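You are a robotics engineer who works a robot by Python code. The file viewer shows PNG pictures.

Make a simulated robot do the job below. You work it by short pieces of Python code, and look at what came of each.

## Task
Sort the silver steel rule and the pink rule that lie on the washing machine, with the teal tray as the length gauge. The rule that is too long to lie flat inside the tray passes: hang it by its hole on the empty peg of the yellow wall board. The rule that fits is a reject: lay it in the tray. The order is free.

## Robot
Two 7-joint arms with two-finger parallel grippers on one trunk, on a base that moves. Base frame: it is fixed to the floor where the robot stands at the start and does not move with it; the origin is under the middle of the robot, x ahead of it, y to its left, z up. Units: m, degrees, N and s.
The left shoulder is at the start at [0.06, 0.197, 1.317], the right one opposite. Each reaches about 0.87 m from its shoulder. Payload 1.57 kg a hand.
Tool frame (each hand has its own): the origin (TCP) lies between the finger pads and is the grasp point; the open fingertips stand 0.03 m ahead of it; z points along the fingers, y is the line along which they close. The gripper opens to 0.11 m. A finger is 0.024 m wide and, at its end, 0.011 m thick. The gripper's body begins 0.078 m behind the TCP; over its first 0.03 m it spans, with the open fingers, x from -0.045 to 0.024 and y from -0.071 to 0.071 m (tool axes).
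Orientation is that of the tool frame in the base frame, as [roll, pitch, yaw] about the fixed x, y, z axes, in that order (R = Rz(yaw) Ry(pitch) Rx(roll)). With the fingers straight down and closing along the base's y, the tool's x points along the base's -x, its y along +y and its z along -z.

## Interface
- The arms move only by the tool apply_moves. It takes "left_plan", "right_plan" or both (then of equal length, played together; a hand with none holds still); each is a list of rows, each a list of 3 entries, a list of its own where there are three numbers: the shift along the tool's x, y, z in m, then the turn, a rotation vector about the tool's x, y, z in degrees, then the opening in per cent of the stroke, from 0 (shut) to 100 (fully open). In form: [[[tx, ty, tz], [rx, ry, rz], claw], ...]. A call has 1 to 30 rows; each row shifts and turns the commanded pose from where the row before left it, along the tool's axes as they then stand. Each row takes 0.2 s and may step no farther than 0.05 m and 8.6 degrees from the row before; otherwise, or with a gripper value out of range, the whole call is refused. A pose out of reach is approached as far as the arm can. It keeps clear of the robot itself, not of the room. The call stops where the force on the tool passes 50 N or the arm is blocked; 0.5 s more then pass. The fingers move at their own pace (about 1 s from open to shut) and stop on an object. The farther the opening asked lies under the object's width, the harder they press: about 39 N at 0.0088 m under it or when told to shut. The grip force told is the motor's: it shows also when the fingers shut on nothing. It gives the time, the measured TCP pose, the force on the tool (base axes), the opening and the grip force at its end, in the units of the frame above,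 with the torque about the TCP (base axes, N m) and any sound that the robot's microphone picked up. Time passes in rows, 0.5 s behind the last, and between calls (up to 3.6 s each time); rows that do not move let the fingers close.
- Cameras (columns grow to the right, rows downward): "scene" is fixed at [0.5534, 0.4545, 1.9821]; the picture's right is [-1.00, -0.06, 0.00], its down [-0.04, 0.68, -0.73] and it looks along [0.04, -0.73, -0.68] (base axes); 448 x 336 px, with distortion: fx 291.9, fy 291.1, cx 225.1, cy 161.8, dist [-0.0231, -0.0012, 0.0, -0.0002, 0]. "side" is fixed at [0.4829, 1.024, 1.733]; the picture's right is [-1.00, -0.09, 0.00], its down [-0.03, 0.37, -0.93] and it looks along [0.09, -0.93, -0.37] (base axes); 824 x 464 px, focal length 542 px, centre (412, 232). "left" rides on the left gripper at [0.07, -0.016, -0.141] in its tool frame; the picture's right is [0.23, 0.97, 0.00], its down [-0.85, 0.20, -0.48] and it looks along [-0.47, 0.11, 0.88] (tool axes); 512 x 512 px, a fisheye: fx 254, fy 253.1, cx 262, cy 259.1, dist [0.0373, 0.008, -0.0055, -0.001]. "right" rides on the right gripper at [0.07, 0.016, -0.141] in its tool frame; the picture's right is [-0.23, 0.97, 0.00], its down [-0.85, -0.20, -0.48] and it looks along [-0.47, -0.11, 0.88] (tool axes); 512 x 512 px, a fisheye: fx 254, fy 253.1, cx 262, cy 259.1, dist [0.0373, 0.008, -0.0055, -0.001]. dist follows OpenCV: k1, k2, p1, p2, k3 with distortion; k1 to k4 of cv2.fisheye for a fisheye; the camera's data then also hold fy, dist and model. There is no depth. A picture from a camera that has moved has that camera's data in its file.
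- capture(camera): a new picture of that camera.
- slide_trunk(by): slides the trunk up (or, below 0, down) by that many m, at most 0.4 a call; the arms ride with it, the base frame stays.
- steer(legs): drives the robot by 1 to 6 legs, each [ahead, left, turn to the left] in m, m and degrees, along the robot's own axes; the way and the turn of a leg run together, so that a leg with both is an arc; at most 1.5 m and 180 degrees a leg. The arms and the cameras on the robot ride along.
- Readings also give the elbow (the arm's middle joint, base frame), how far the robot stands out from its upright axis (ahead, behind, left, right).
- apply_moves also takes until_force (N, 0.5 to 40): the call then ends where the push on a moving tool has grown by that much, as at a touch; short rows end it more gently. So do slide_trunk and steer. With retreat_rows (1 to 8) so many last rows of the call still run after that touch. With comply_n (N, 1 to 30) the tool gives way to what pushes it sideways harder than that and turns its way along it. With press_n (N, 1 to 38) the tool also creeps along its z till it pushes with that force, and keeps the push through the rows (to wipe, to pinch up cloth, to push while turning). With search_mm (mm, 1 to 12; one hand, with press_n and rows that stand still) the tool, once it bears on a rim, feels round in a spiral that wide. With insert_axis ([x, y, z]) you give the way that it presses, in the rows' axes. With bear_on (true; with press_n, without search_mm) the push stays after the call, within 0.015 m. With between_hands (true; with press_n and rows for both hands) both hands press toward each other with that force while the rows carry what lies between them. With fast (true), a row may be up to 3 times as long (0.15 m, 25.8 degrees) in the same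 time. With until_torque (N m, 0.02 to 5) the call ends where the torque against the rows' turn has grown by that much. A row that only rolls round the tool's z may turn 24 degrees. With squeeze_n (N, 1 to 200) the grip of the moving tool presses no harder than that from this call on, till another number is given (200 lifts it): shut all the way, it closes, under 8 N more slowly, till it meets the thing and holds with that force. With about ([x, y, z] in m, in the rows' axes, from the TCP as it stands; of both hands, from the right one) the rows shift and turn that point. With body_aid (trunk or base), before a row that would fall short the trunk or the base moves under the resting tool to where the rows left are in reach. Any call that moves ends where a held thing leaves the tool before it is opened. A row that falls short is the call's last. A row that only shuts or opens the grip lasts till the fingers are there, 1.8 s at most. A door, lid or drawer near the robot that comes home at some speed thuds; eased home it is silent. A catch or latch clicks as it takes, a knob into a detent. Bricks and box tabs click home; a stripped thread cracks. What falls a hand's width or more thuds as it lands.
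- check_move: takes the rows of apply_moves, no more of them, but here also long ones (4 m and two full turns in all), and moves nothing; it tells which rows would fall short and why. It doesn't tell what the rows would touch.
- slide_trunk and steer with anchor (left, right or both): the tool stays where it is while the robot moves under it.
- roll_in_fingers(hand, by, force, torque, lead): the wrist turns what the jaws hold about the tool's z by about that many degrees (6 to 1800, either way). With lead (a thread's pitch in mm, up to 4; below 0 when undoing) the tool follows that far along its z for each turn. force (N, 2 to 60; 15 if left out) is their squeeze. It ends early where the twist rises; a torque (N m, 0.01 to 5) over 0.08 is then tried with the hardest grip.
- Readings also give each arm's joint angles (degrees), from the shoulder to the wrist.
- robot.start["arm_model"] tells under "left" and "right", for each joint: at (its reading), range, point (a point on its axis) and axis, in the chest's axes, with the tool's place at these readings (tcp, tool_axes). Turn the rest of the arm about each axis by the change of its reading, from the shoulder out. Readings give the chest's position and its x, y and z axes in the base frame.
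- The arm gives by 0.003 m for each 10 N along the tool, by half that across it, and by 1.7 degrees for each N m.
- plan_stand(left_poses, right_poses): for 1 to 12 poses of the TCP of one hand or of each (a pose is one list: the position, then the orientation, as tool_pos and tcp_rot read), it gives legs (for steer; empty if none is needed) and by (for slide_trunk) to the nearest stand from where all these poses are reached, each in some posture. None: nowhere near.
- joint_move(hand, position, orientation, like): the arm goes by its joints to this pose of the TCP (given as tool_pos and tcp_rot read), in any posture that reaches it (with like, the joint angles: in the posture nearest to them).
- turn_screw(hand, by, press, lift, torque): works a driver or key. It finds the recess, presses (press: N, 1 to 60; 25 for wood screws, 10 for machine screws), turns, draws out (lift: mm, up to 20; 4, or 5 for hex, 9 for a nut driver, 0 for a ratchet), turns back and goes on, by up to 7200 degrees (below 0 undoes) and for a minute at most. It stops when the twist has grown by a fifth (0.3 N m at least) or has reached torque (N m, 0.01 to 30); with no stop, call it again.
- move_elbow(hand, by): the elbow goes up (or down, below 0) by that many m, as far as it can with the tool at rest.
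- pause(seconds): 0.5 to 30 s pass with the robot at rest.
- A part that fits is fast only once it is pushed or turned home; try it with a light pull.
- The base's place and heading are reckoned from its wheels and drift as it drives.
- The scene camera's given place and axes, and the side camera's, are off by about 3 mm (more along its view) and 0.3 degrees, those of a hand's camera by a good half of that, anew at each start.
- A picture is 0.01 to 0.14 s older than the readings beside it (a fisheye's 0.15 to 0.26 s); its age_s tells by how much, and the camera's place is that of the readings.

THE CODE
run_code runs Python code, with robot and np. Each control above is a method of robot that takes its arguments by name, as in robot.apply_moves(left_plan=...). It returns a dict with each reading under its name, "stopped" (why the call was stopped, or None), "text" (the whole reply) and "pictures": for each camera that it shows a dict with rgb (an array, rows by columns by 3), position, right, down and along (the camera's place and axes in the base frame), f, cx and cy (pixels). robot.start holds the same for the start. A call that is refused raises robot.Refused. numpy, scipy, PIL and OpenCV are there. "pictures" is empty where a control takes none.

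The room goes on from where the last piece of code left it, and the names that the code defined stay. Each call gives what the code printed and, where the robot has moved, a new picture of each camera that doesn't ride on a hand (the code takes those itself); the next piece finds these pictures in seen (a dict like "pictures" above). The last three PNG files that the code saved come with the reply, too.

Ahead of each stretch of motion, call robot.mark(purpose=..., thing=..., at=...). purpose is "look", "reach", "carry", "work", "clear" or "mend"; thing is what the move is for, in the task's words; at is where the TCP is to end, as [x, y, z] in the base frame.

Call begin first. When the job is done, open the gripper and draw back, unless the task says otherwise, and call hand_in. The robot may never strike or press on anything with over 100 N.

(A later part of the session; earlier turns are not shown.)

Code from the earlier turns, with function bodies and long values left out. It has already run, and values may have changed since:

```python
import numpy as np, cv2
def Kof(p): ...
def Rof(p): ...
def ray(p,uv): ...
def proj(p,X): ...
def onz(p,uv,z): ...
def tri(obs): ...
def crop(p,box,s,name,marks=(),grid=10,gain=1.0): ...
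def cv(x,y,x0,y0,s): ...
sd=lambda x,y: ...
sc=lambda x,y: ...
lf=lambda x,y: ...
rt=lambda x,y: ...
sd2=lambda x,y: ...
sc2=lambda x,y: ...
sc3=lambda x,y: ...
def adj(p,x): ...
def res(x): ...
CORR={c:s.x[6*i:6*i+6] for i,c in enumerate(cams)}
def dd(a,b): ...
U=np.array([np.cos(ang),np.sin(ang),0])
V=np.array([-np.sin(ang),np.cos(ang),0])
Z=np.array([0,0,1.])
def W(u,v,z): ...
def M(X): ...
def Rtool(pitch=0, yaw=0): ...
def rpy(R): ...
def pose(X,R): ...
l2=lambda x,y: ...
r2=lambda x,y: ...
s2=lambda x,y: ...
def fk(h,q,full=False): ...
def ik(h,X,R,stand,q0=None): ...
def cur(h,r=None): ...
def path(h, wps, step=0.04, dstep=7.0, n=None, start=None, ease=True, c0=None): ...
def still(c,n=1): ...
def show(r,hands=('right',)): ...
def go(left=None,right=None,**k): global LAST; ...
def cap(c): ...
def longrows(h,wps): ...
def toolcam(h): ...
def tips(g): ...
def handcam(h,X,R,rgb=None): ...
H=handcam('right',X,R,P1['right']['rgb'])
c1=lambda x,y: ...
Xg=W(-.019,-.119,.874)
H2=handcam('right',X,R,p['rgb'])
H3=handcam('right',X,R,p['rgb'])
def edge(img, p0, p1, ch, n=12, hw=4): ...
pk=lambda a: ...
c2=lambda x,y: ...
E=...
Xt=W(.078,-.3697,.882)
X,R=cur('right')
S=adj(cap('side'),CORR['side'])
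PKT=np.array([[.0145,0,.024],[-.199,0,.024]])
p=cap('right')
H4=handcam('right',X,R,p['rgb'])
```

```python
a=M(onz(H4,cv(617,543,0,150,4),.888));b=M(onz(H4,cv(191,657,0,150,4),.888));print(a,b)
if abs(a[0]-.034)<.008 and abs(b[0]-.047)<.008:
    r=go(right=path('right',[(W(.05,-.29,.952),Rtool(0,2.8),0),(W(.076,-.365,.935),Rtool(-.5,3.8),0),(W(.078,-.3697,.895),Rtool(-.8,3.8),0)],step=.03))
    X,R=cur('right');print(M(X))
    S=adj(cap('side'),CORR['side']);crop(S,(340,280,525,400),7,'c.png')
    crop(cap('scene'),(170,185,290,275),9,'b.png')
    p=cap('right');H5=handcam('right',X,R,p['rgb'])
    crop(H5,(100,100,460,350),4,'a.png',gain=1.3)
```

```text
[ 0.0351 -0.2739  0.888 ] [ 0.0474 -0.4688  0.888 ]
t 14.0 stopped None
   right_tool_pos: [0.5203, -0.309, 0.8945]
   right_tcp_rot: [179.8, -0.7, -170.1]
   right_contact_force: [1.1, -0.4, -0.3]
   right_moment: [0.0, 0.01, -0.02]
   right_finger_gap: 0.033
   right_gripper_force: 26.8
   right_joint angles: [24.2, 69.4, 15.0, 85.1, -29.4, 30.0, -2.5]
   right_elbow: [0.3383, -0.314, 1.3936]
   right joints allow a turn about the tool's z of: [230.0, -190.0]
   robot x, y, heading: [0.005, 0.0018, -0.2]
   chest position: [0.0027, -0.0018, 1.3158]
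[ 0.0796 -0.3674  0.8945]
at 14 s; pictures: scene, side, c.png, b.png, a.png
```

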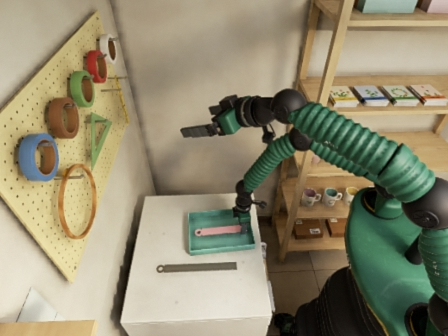

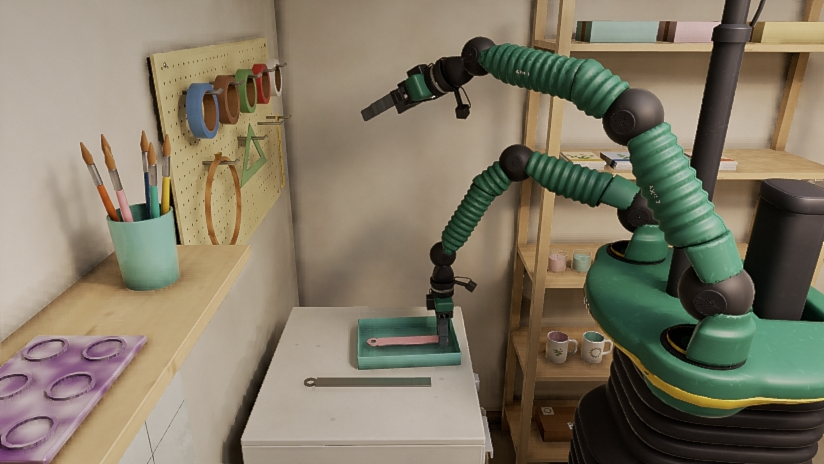

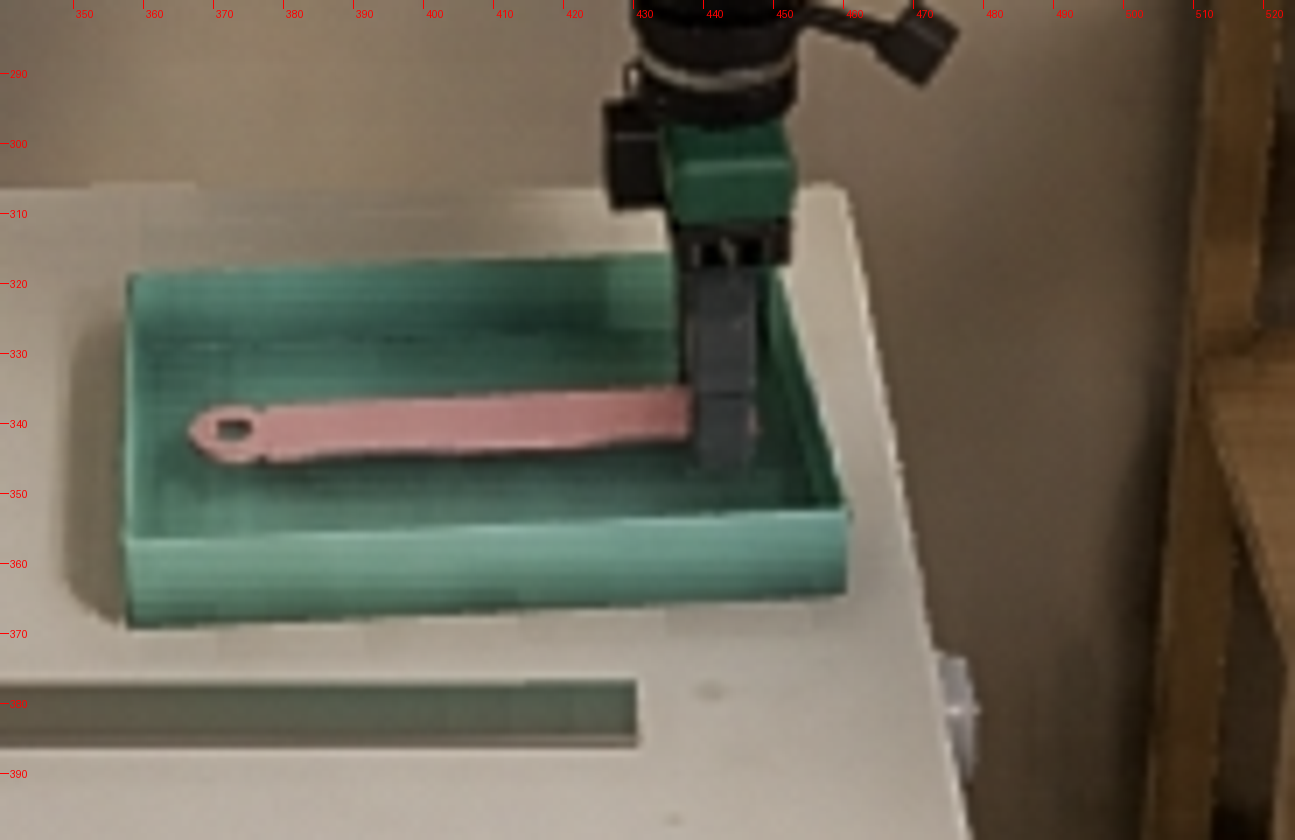

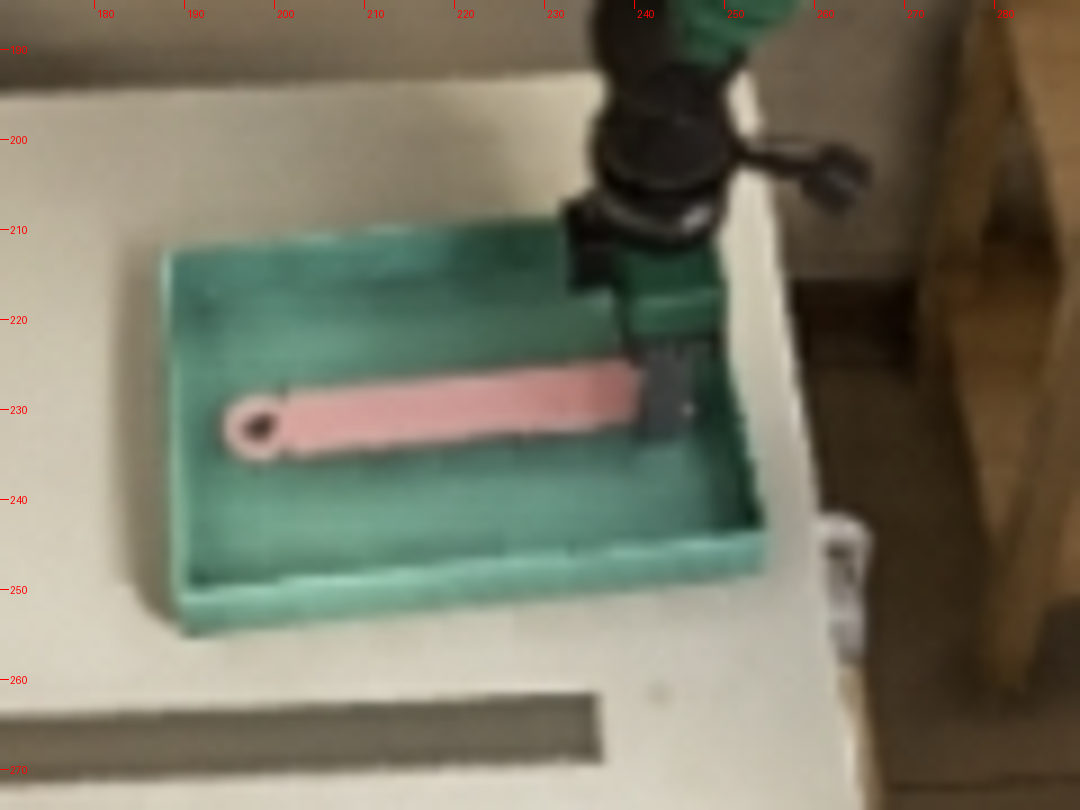

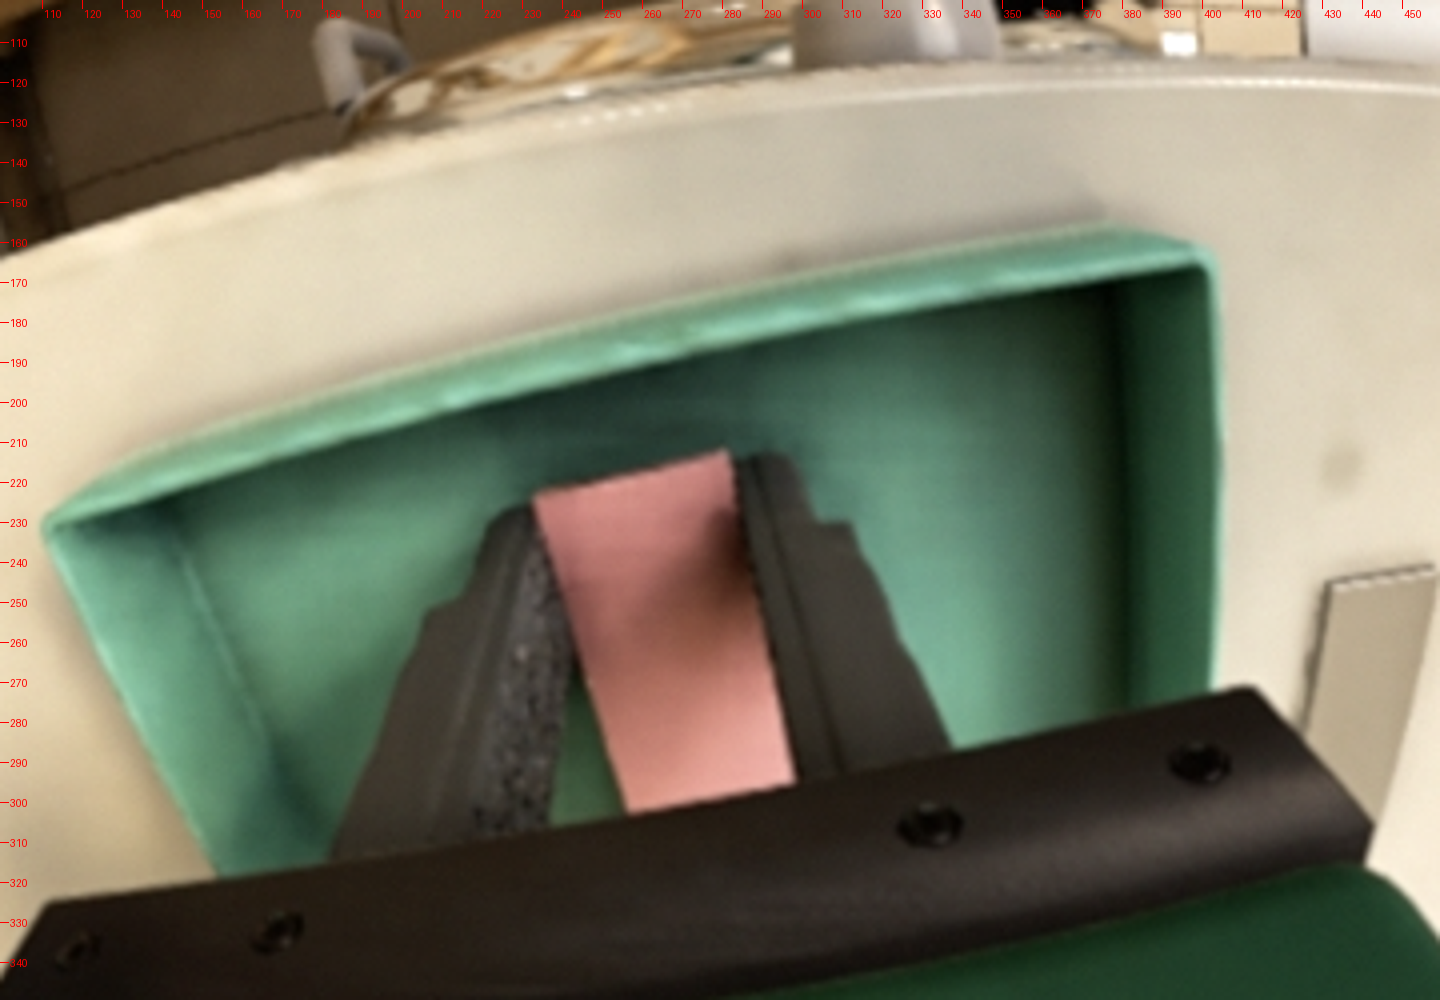

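```python
print(M(onz(H5,cv(1328,588,100,100,4),.851)),M(onz(H5,cv(1437,571,100,100,4),.851)))
rows=[[[0,0,d],[0,0,0],0] for d in(.004,.004,.003,.002,.0015,.0015,.0015,.0015,.0015)]
r=go(right=rows,until_force=2.5)
X,R=cur('right');print(M(X))
```

```text
[ 0.1176 -0.2155  0.851 ] [ 0.1177 -0.1816  0.851 ]
t 15.4 stopped stopped in row 5 (right hand): the force on the tool changed by as much as was asked; the commanded pose now lies on the row's line, as far along as the tool got
   right_tool_pos: [0.5197, -0.309, 0.8849]
   right_tcp_rot: [179.8, -0.7, -170.1]
   right_contact_force: [0.0, -0.7, -0.1]
   right_moment: [0.0, 0.01, 0.02]
   right_finger_gap: 0.033
   right_gripper_force: 26.7
   right_joint angles: [24.0, 70.9, 14.7, 84.1, -29.5, 29.4, -2.7]
   right_elbow: [0.3402, -0.311, 1.3878]
   right joints allow a turn about the tool's z of: [230.0, -190.0]
   robot x, y, heading: [0.005, 0.0018, -0.2]
   chest position: [0.0027, -0.0017, 1.3158]
   stopped in row 5 (right hand): the force on the tool changed by as much as was asked; the commanded pose now lies on the row's line, as far along as the tool got
[ 0.079  -0.3674  0.8849]
at 15 s; pictures: scene, side
```

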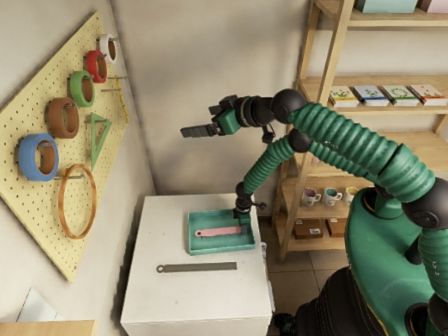

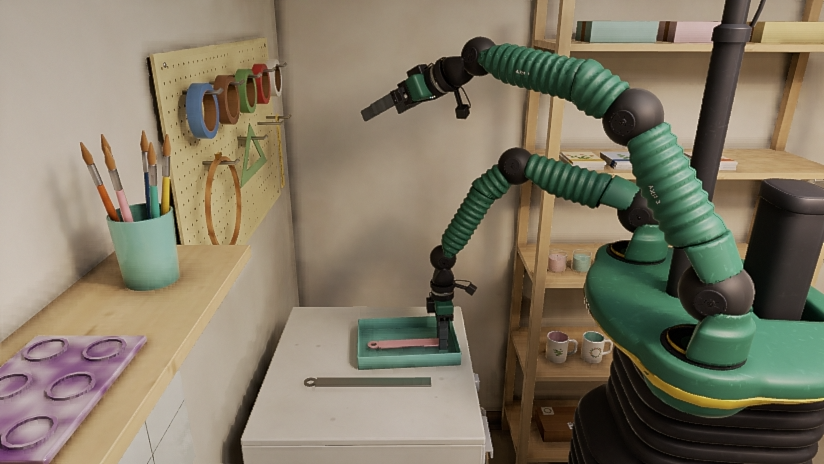

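```python
X,R=cur('right');m=M(X)
Rs=Rtool(12);CP=np.array([.012,0,.03])
Xs=W(.256,-.1986,.866)-Rs@CP
robot.mark(purpose='clear',thing='pink rule',at=list(map(float,X)))
r=go(right=still(46))
robot.mark(purpose='reach',thing='silver steel rule',at=list(map(float,Xs-[0,0,.013])))
rows=path('right',[(W(m[0]+.001,m[1]+.001,.915),Rtool(0,3.8),46),(W(.12,-.325,.955),Rtool(3,3),35),(W(.215,-.225,.945),Rtool(10,.6),12),(Xs+[-.003,-.002,.02],Rs,7),(Xs,Rs,7)],step=.03)
print(robot.check_move(right_plan=rows)['text'])
r=go(right=rows)
X,R=cur('right');print(M(X),M(X+R@CP))
S=adj(cap('side'),CORR['side']);crop(S,(290,280,490,410),7,'c.png')
p=cap('right');H6=handcam('right',X,R,p['rgb'])
crop(H6,(50,50,400,350),4,'a.png',marks=proj(H6,[W(u,-.1986+s*.0175,.852) for u in(.1177,.2,.256) for s in(1,-1)]))
```

```text
t 16.1 stopped None
   right_tool_pos: [0.5197, -0.3091, 0.8851]
   right_tcp_rot: [179.7, -0.8, -170.1]
   right_contact_force: [-0.6, -0.1, -0.3]
   right_mean force: [0.17, -0.15, -0.12]
   right_moment: [0.0, 0.0, 0.03]
   right_finger_gap: 0.051
   right_gripper_force: 0.1
   right_joint angles: [24.1, 71.0, 14.8, 84.0, -29.5, 29.6, -2.8]
   right_elbow: [0.3402, -0.311, 1.3878]
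   right joints allow a turn about the tool's z of: [230.0, -190.0]
   robot x, y, heading: [0.005, 0.0018, -0.2]
   chest position: [0.0026, -0.0017, 1.3158]
every row is in reach
t 19.4 stopped None
   right_tool_pos: [0.6843, -0.1209, 0.896]
   right_tcp_rot: [-179.8, 11.8, -173.8]
   right_contact_force: [0.6, -0.4, 0.5]
   right_moment: [-0.01, 0.0, -0.01]
   right_finger_gap: 0.0083
   right_gripper_force: 0.1
   right_joint angles: [-1.3, 86.8, 15.5, 43.0, -22.9, 40.3, 10.8]
   right_elbow: [0.373, -0.1805, 1.2985]
   right joints allow a turn about the tool's z of: [180.0, -190.0]
   robot x, y, heading: [0.005, 0.0018, -0.2]
   chest position: [0.0033, -0.0003, 1.3153]
[ 0.262  -0.1972  0.896 ] [ 0.2564 -0.1973  0.8642]
at 19 s; pictures: scene, side, c.png, a.png
```

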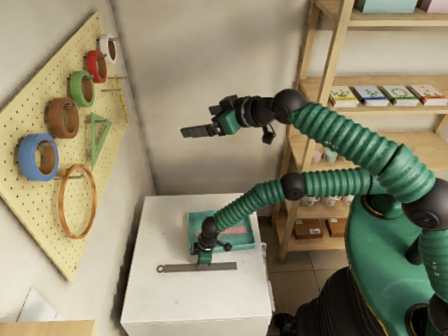

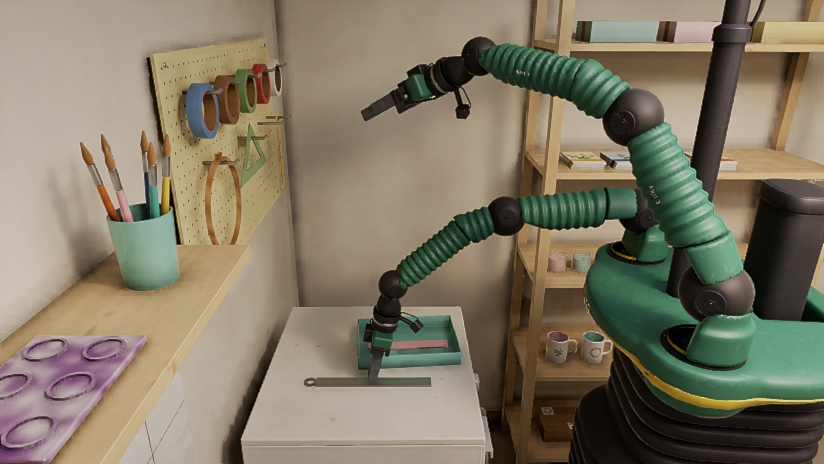

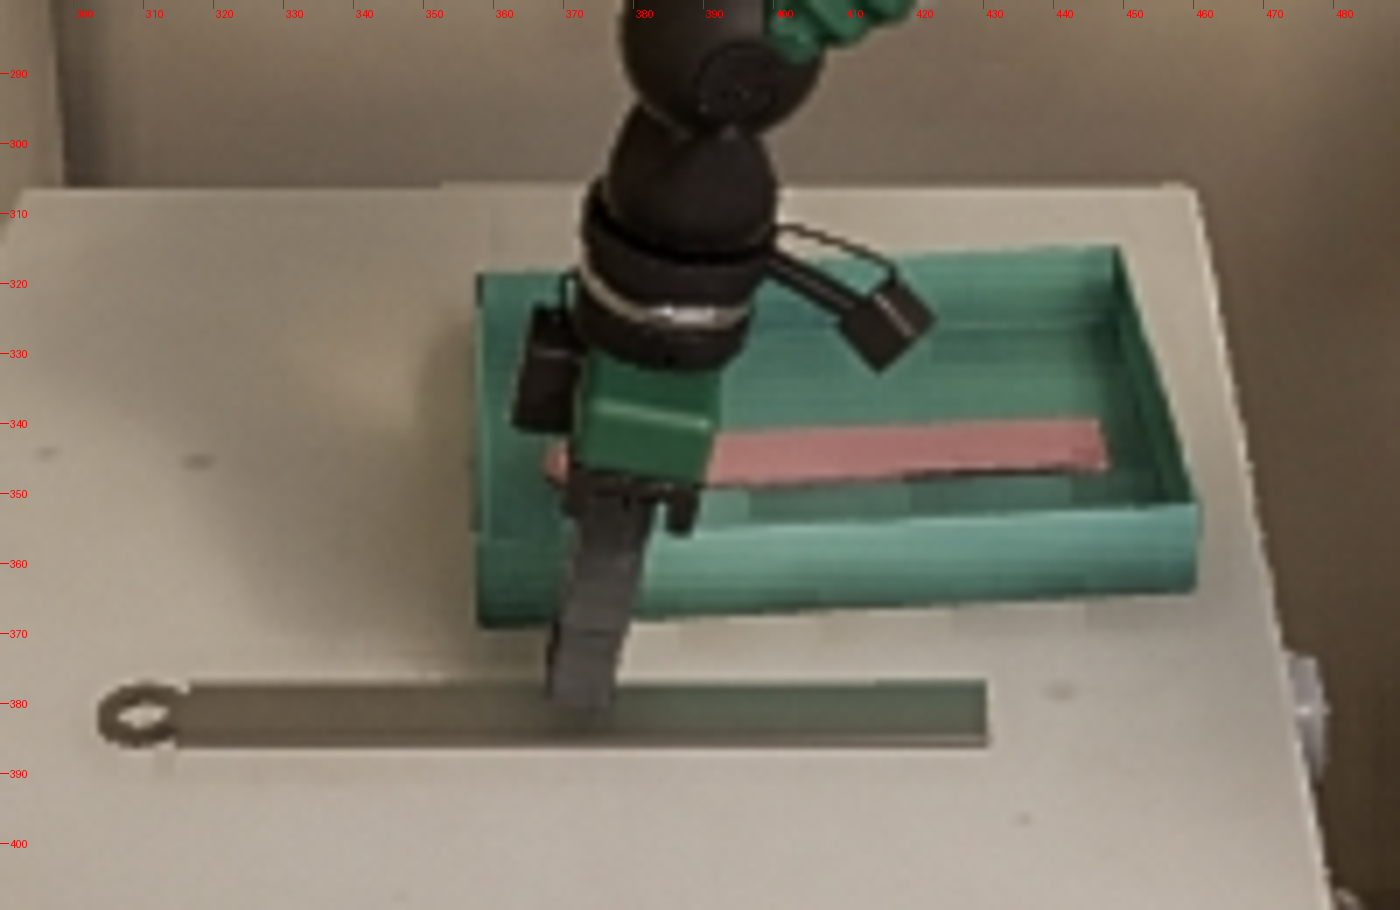

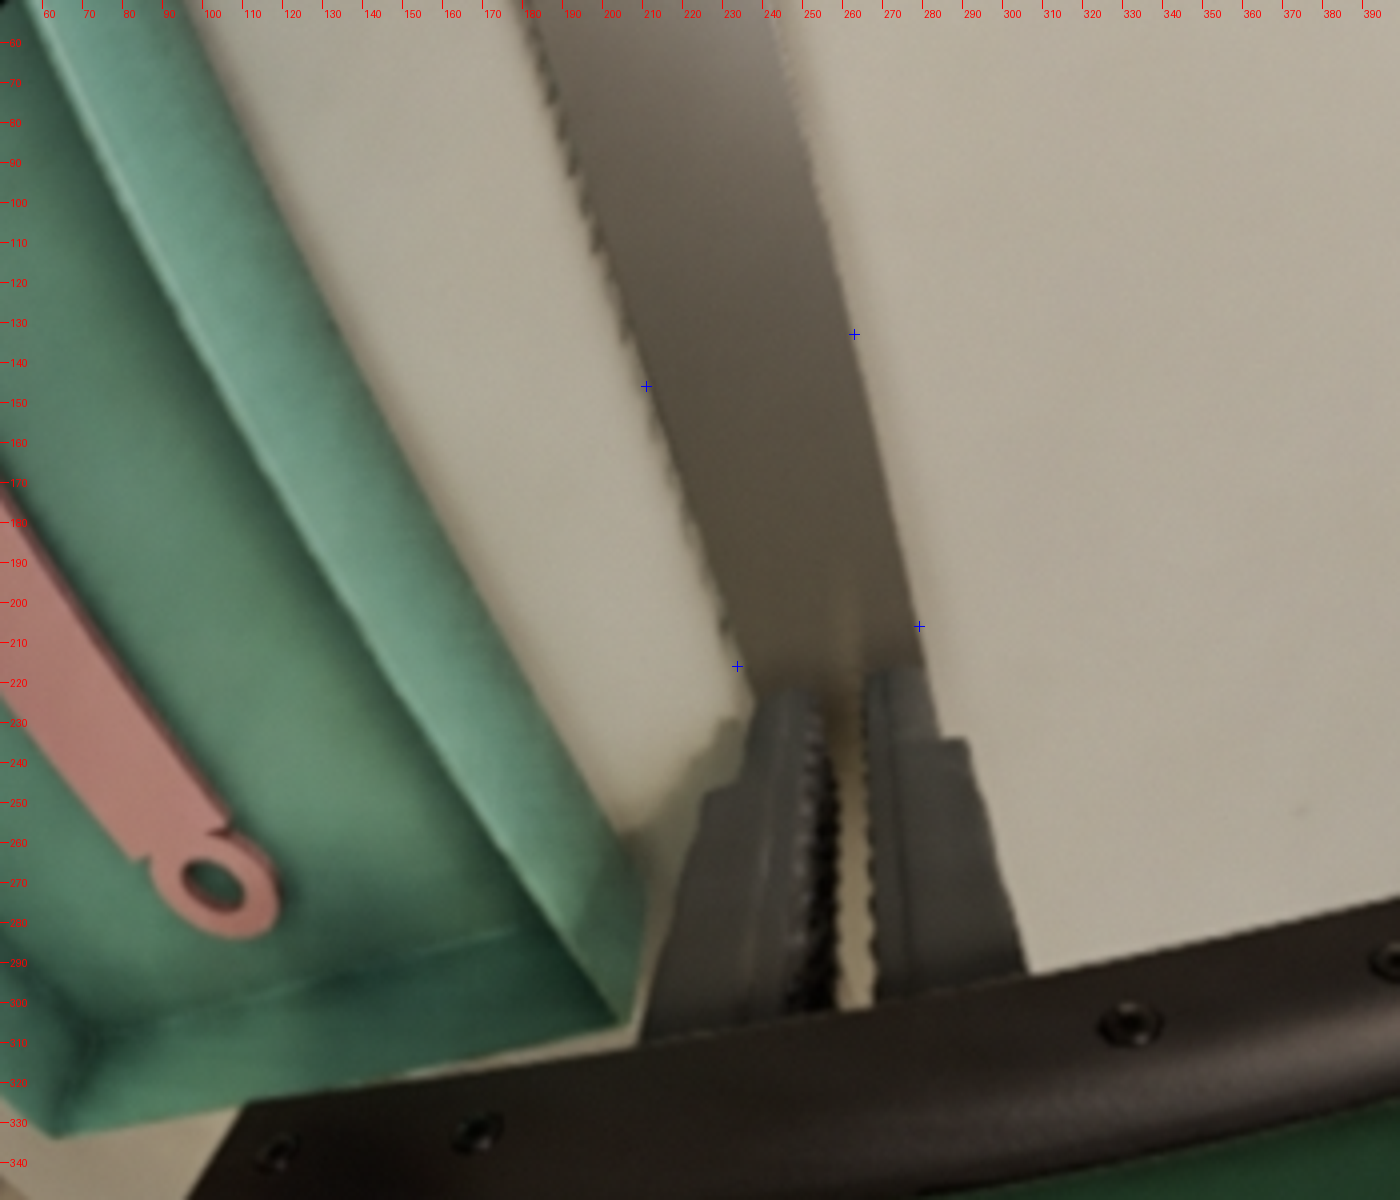

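```python
def wrows(ds,c,h='right'):
    X,R=cur(h);return [[list(map(float,R.T@d)),[0,0,0],float(c)] for d in ds]
r=go(right=wrows([-Z*.004-V*.0007,-Z*.003-V*.0006]+[-Z*.002]+[-Z*.0015]*6,7),until_force=3)
X,R=cur('right');print(M(X+R@CP))
if r['stopped']:
    u0=M(X+R@CP)[0];L=u0-.028
    robot.mark(purpose='work',thing='silver steel rule',at=list(map(float,X-U*L)))
    w=np.array([0,0,.2,.5,.8]+[1]*13+[.8,.5,.2]);w=w/w.sum()*L
    r=go(right=wrows([-U*d for d in w],7),press_n=6)
    X,R=cur('right');print(M(X+R@CP))
    S=adj(cap('side'),CORR['side']);crop(S,(350,310,550,440),7,'c.png')
    p=cap('right');H7=handcam('right',X,R,p['rgb'])
    crop(H7,(50,0,400,350),3,'a.png',marks=proj(H7,[W(u,-.1986+s*.0175,.852) for u in(.1177-L,-.05,0) for s in(1,-1)]))
```

```text
t 20.9 stopped stopped in row 5 (right hand): the force on the tool changed by as much as was asked; the commanded pose now lies on the row's line, as far along as the tool got
   right_tool_pos: [0.6849, -0.1234, 0.8856]
   right_tcp_rot: [-179.8, 11.8, -173.8]
   right_contact_force: [0.2, 0.0, -0.1]
   right_moment: [-0.02, 0.01, 0.01]
   right_finger_gap: 0.0083
   right_gripper_force: 0.0
   right_joint angles: [-1.4, 88.9, 15.6, 40.4, -22.8, 40.7, 10.1]
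   right_elbow: [0.3714, -0.1795, 1.2909]
   right joints allow a turn about the tool's z of: [180.0, -190.0]
   robot x, y, heading: [0.005, 0.0018, -0.2]
   chest position: [0.0032, -0.0002, 1.3153]
   stopped in row 5 (right hand): the force on the tool changed by as much as was asked; the commanded pose now lies on the row's line, as far along as the tool got
[ 0.2567 -0.1999  0.8538]
t 25.4 stopped None
   right_tool_pos: [0.4602, -0.1431, 0.8867]
   right_tcp_rot: [-179.9, 12.3, -174.0]
   right_contact_force: [3.4, 1.4, 12.1]
   right_moment: [0.1, -0.06, -0.01]
   right_finger_gap: 0.0082
   right_gripper_force: 0.0
   right_joint angles: [-12.4, 62.3, -4.7, 113.6, -20.6, -8.7, 25.4]
   right_elbow: [0.3448, -0.1388, 1.4304]
   right joints allow a turn about the tool's z of: [300.0, -90.0]
   robot x, y, heading: [0.005, 0.0018, -0.2]
   chest position: [0.0013, -0.0, 1.3153]
[ 0.0315 -0.1963  0.8548]
at 25 s; pictures: scene, side, c.png, a.png
```

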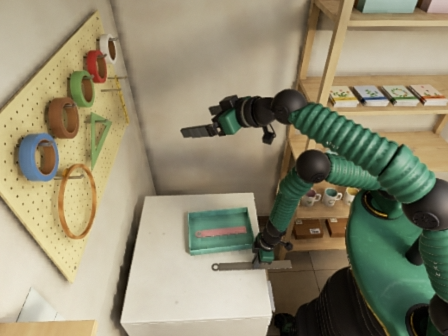

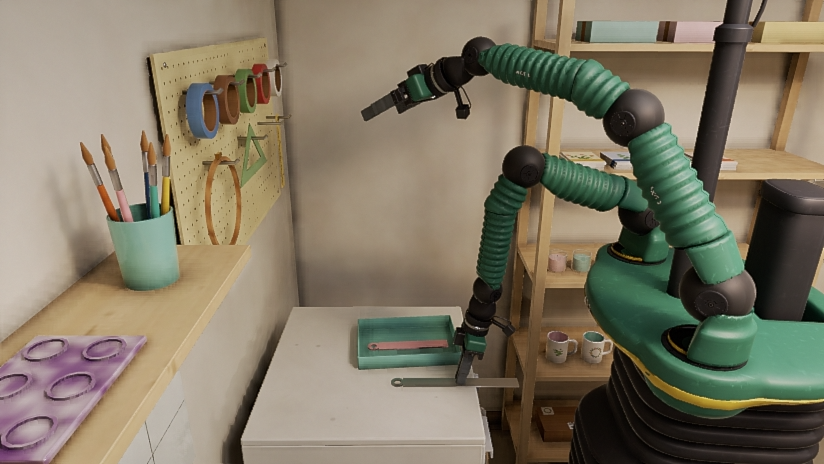

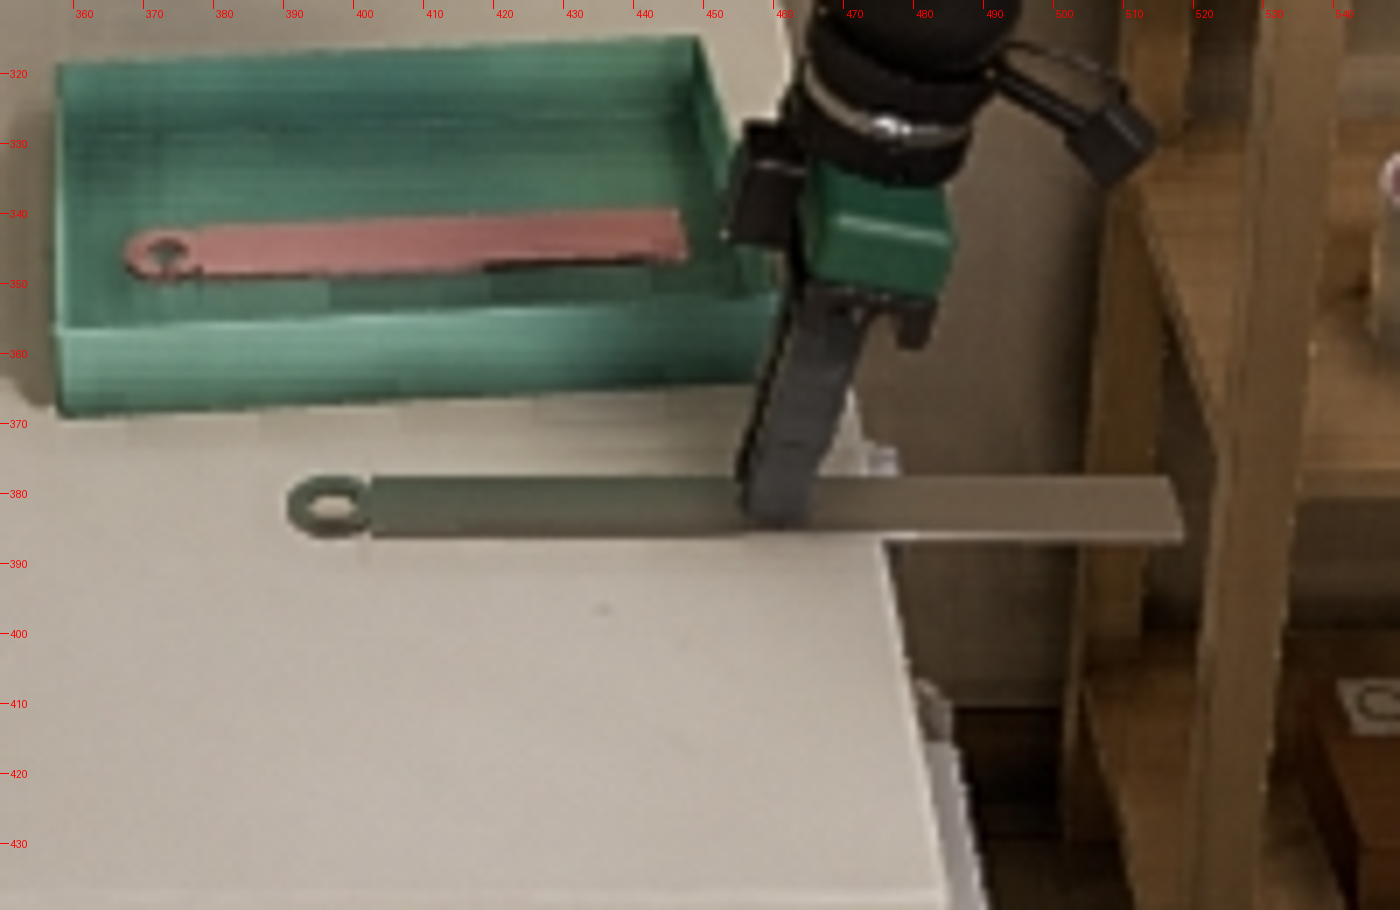

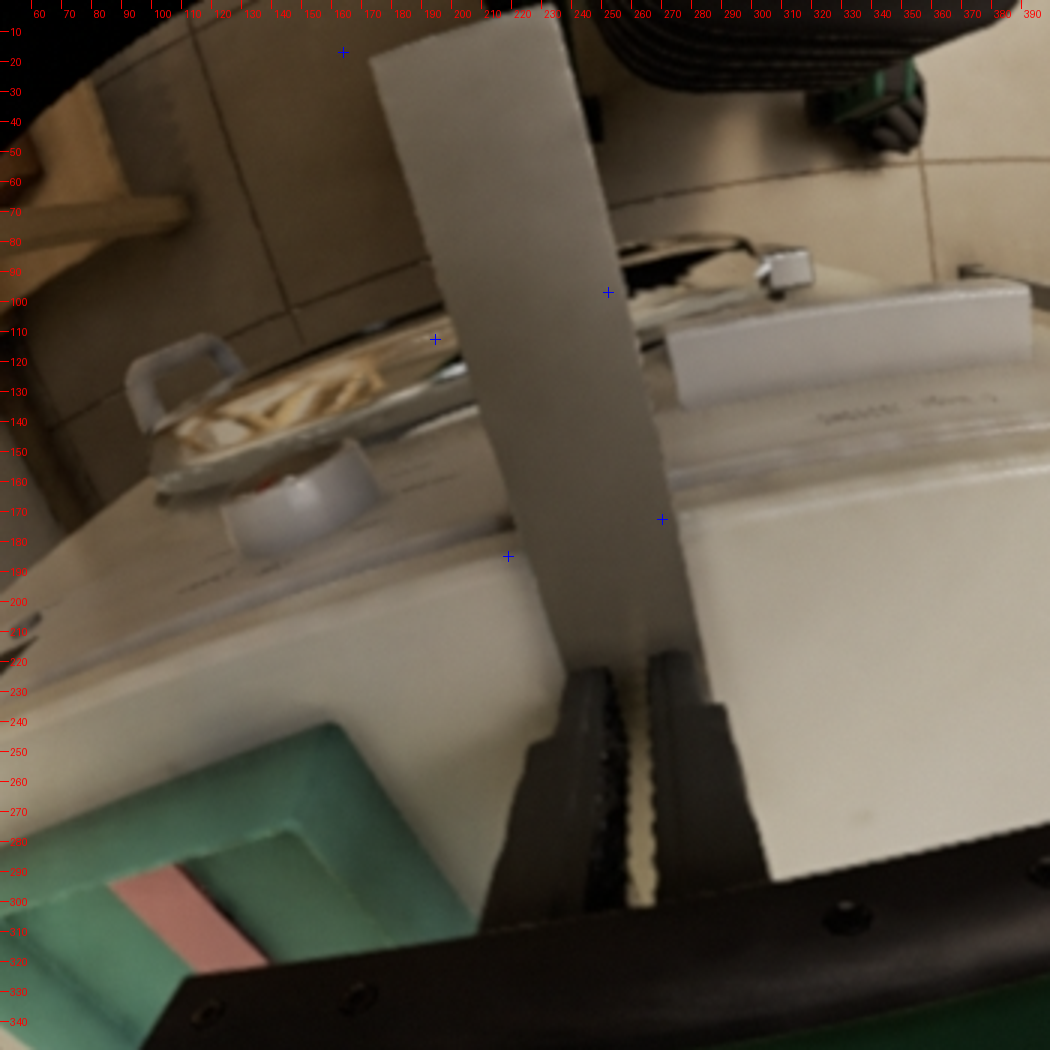

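```python
c3=lambda x,y:cv(x,y,50,0,3)
for uv in [c3(370,62),c3(557,8),c3(514,520),c3(674,500),c3(563,660),c3(703,650)]: print(M(onz(H7,uv,.854)))
Xg=W(-.021,-.196,.871)
robot.mark(purpose='reach',thing='silver steel rule',at=list(map(float,Xg)))
X,R=cur('right');m=M(X)
rows=path('right',[(W(m[0]+.001,m[1],.90),Rtool(11.5),7),(W(.005,-.195,.908),Rtool(4),40),(W(-.018,-.195,.899),Rtool(0),48)],step=.016,dstep=3.5)
r=go(right=rows)
X,R=cur('right');print(M(X))
S=adj(cap('side'),CORR['side']);crop(S,(350,310,550,440),7,'c.png')
p=cap('right');H8=handcam('right',X,R,p['rgb'])
crop(H8,(130,70,380,320),5,'a.png',marks=proj(H8,[W(u,-.196+s*.0175,.853) for u in(-.106,-.05,0) for s in(1,-1)]),gain=1.4)
```

```text
[-0.1066 -0.2115  0.854 ]
[-0.1061 -0.1773  0.854 ]
[-0.0087 -0.2118  0.854 ]
[-0.0047 -0.1778  0.854 ]
[ 0.0282 -0.2113  0.854 ]
[ 0.0337 -0.1784  0.854 ]
t 27.3 stopped None
   right_tool_pos: [0.4028, -0.1494, 0.8937]
   right_tcp_rot: [179.9, -0.3, -174.2]
   right_contact_force: [-0.1, 1.2, 0.0]
   right_moment: [-0.02, 0.01, 0.03]
   right_finger_gap: 0.0524
   right_gripper_force: 0.1
   right_joint angles: [-5.9, 59.6, 2.3, 116.0, -22.5, 5.0, 23.5]
   right_elbow: [0.3442, -0.1667, 1.4428]
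   right joints allow a turn about the tool's z of: [240.0, -240.0]
   robot x, y, heading: [0.005, 0.0018, -0.2]
   chest position: [0.004, -0.0017, 1.3148]
[-0.0209 -0.1966  0.8937]
at 27 s; pictures: scene, side, c.png, a.png
```

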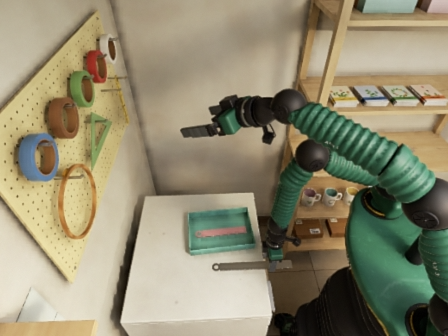

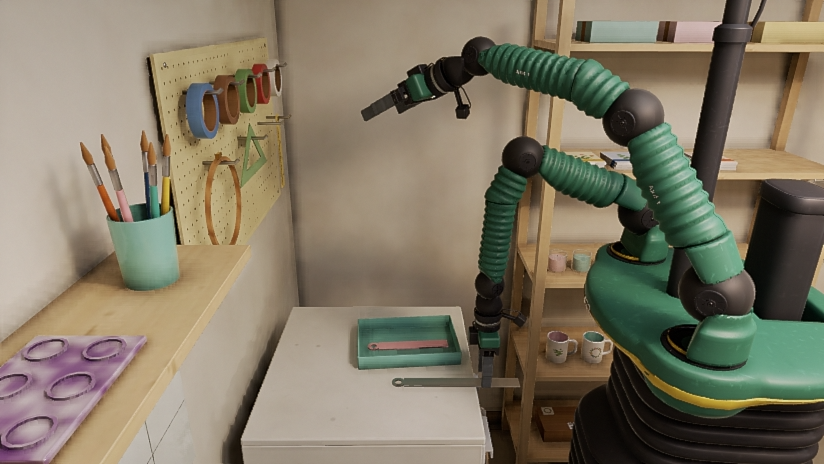

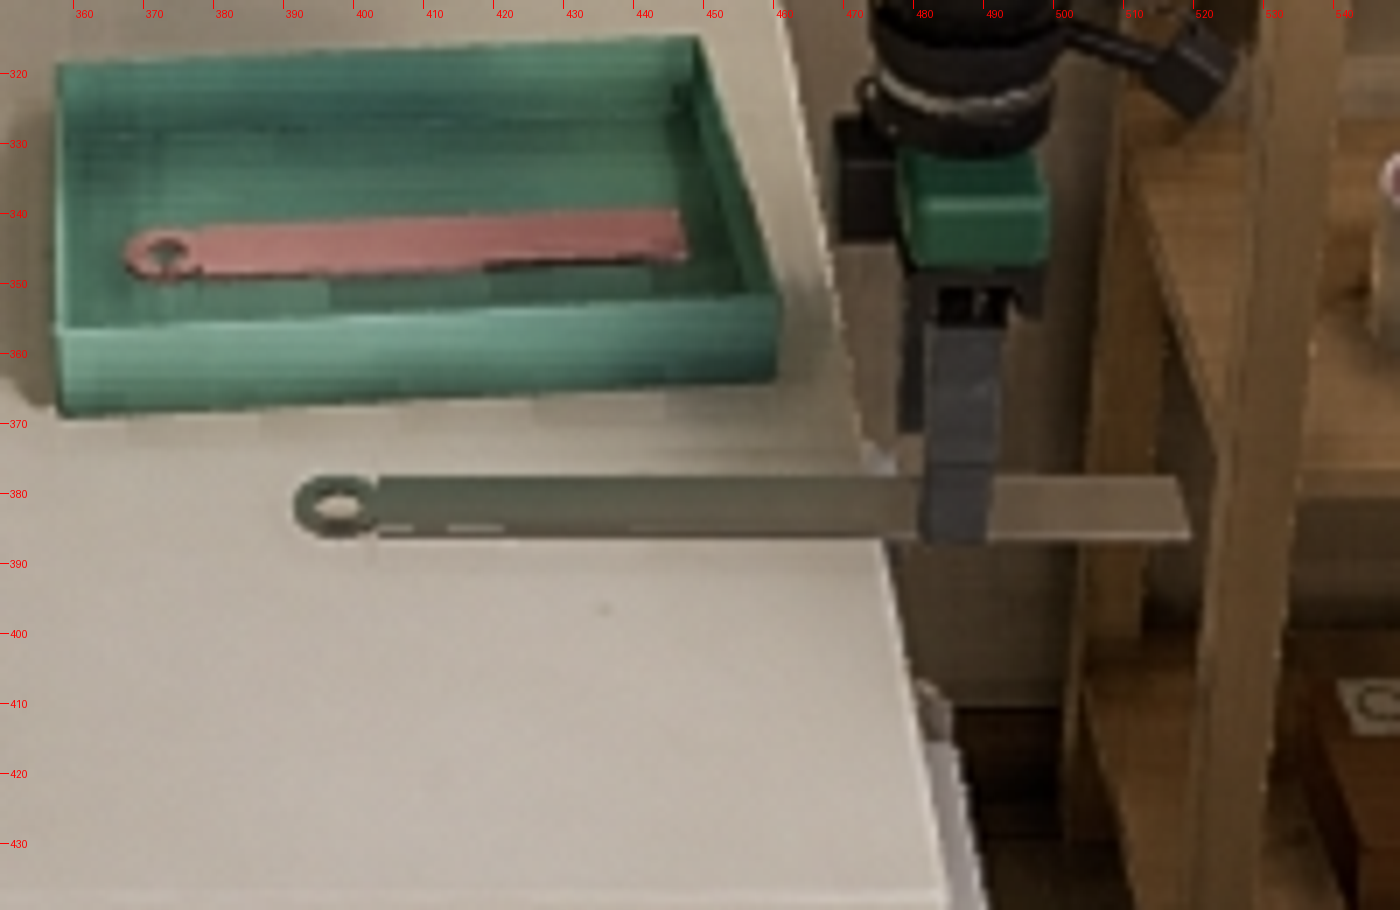

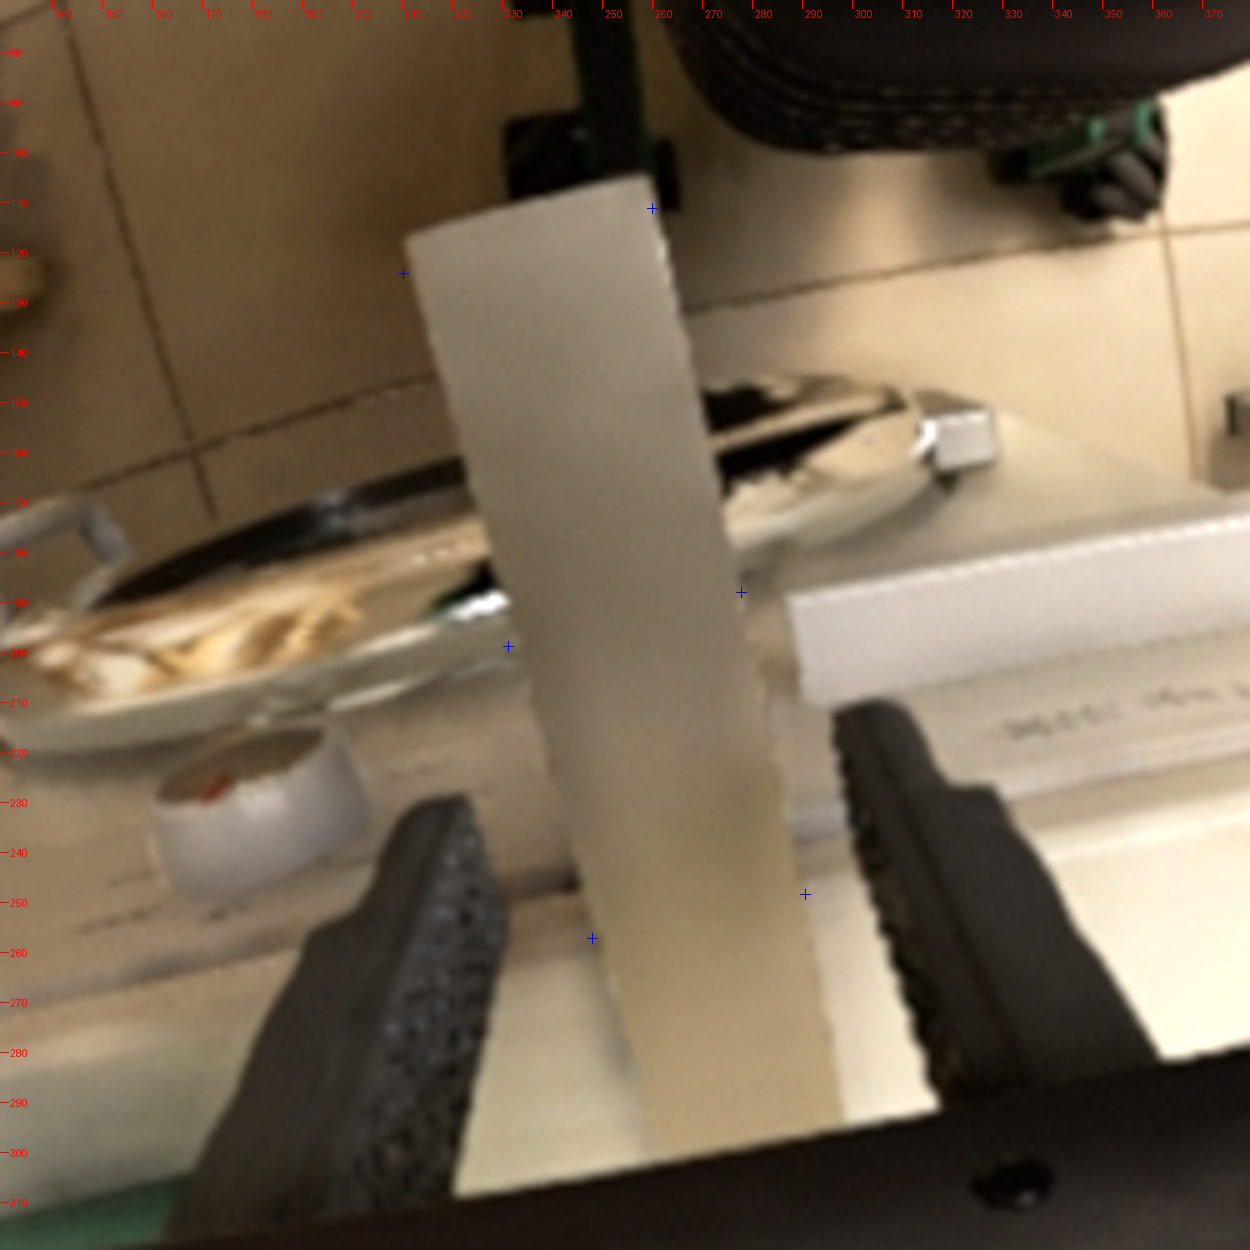

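```python
r=go(right=path('right',[(W(-.021,-.1952,.870),Rtool(),48)],step=.012)+still(0),squeeze_n=200)
X,R=cur('right');print(M(X));Xsg,Rsg=X.copy(),R.copy()
Sg=cap('side');SCg=cap('scene');Hg=handcam('right',X,R,cap('right')['rgb'])
if .029<r['right_finger_gap']<.036:
    robot.mark(purpose='carry',thing='silver steel rule',at=list(map(float,W(.54,-.602,1.22))))
    m=M(X)
    r=go(right=path('right',[(W(m[0],m[1],.895),Rtool(1),0),(W(-.005,m[1]-.003,.935),Rtool(5),0)],step=.02))
    X,R=cur('right');print(M(X))
S=adj(cap('side'),CORR['side']);S['cx']+=1.7
ST=np.array([[.09,0,.017],[-.2225,0,.017]])
crop(S,(350,290,550,420),7,'c.png',marks=proj(S,X+ST@R.T))
p=cap('right');H9=handcam('right',X,R,p['rgb'])
crop(H9,(130,50,380,320),4,'a.png',gain=1.4)
crop(Hg,(130,50,380,320),4,'b.png',gain=1.4)
```

```text
t 29.1 stopped None
   right_tool_pos: [0.4026, -0.1494, 0.8701]
   right_tcp_rot: [-179.6, -0.2, -174.0]
   right_contact_force: [0.1, 0.6, -0.8]
   right_moment: [0.0, 0.03, 0.02]
   right_finger_gap: 0.0328
   right_gripper_force: 39.2
   right_joint angles: [-7.6, 63.6, 0.9, 113.6, -22.0, 3.1, 24.0]
   right_elbow: [0.3514, -0.1586, 1.4253]
   right joints allow a turn about the tool's z of: [240.0, -250.0]
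   robot x, y, heading: [0.005, 0.0018, -0.2]
   chest position: [0.0041, -0.0018, 1.3148]
[-0.0211 -0.1966  0.8701]
t 30.9 stopped None
   right_tool_pos: [0.4179, -0.1498, 0.936]
   right_tcp_rot: [179.9, 4.9, -174.0]
   right_contact_force: [0.4, -1.0, -0.3]
   right_moment: [0.01, 0.07, 0.03]
   right_finger_gap: 0.0328
   right_gripper_force: 39.3
   right_joint angles: [-7.0, 51.6, 0.9, 121.5, -21.8, 1.9, 23.3]
   right_elbow: [0.3251, -0.1647, 1.4788]
   right joints allow a turn about the tool's z of: [250.0, -250.0]
   robot x, y, heading: [0.005, 0.0018, -0.2]
   chest position: [0.0041, -0.0018, 1.3148]
[-0.0059 -0.1985  0.936 ]
at 31 s; pictures: scene, side, c.png, a.png, b.png
```

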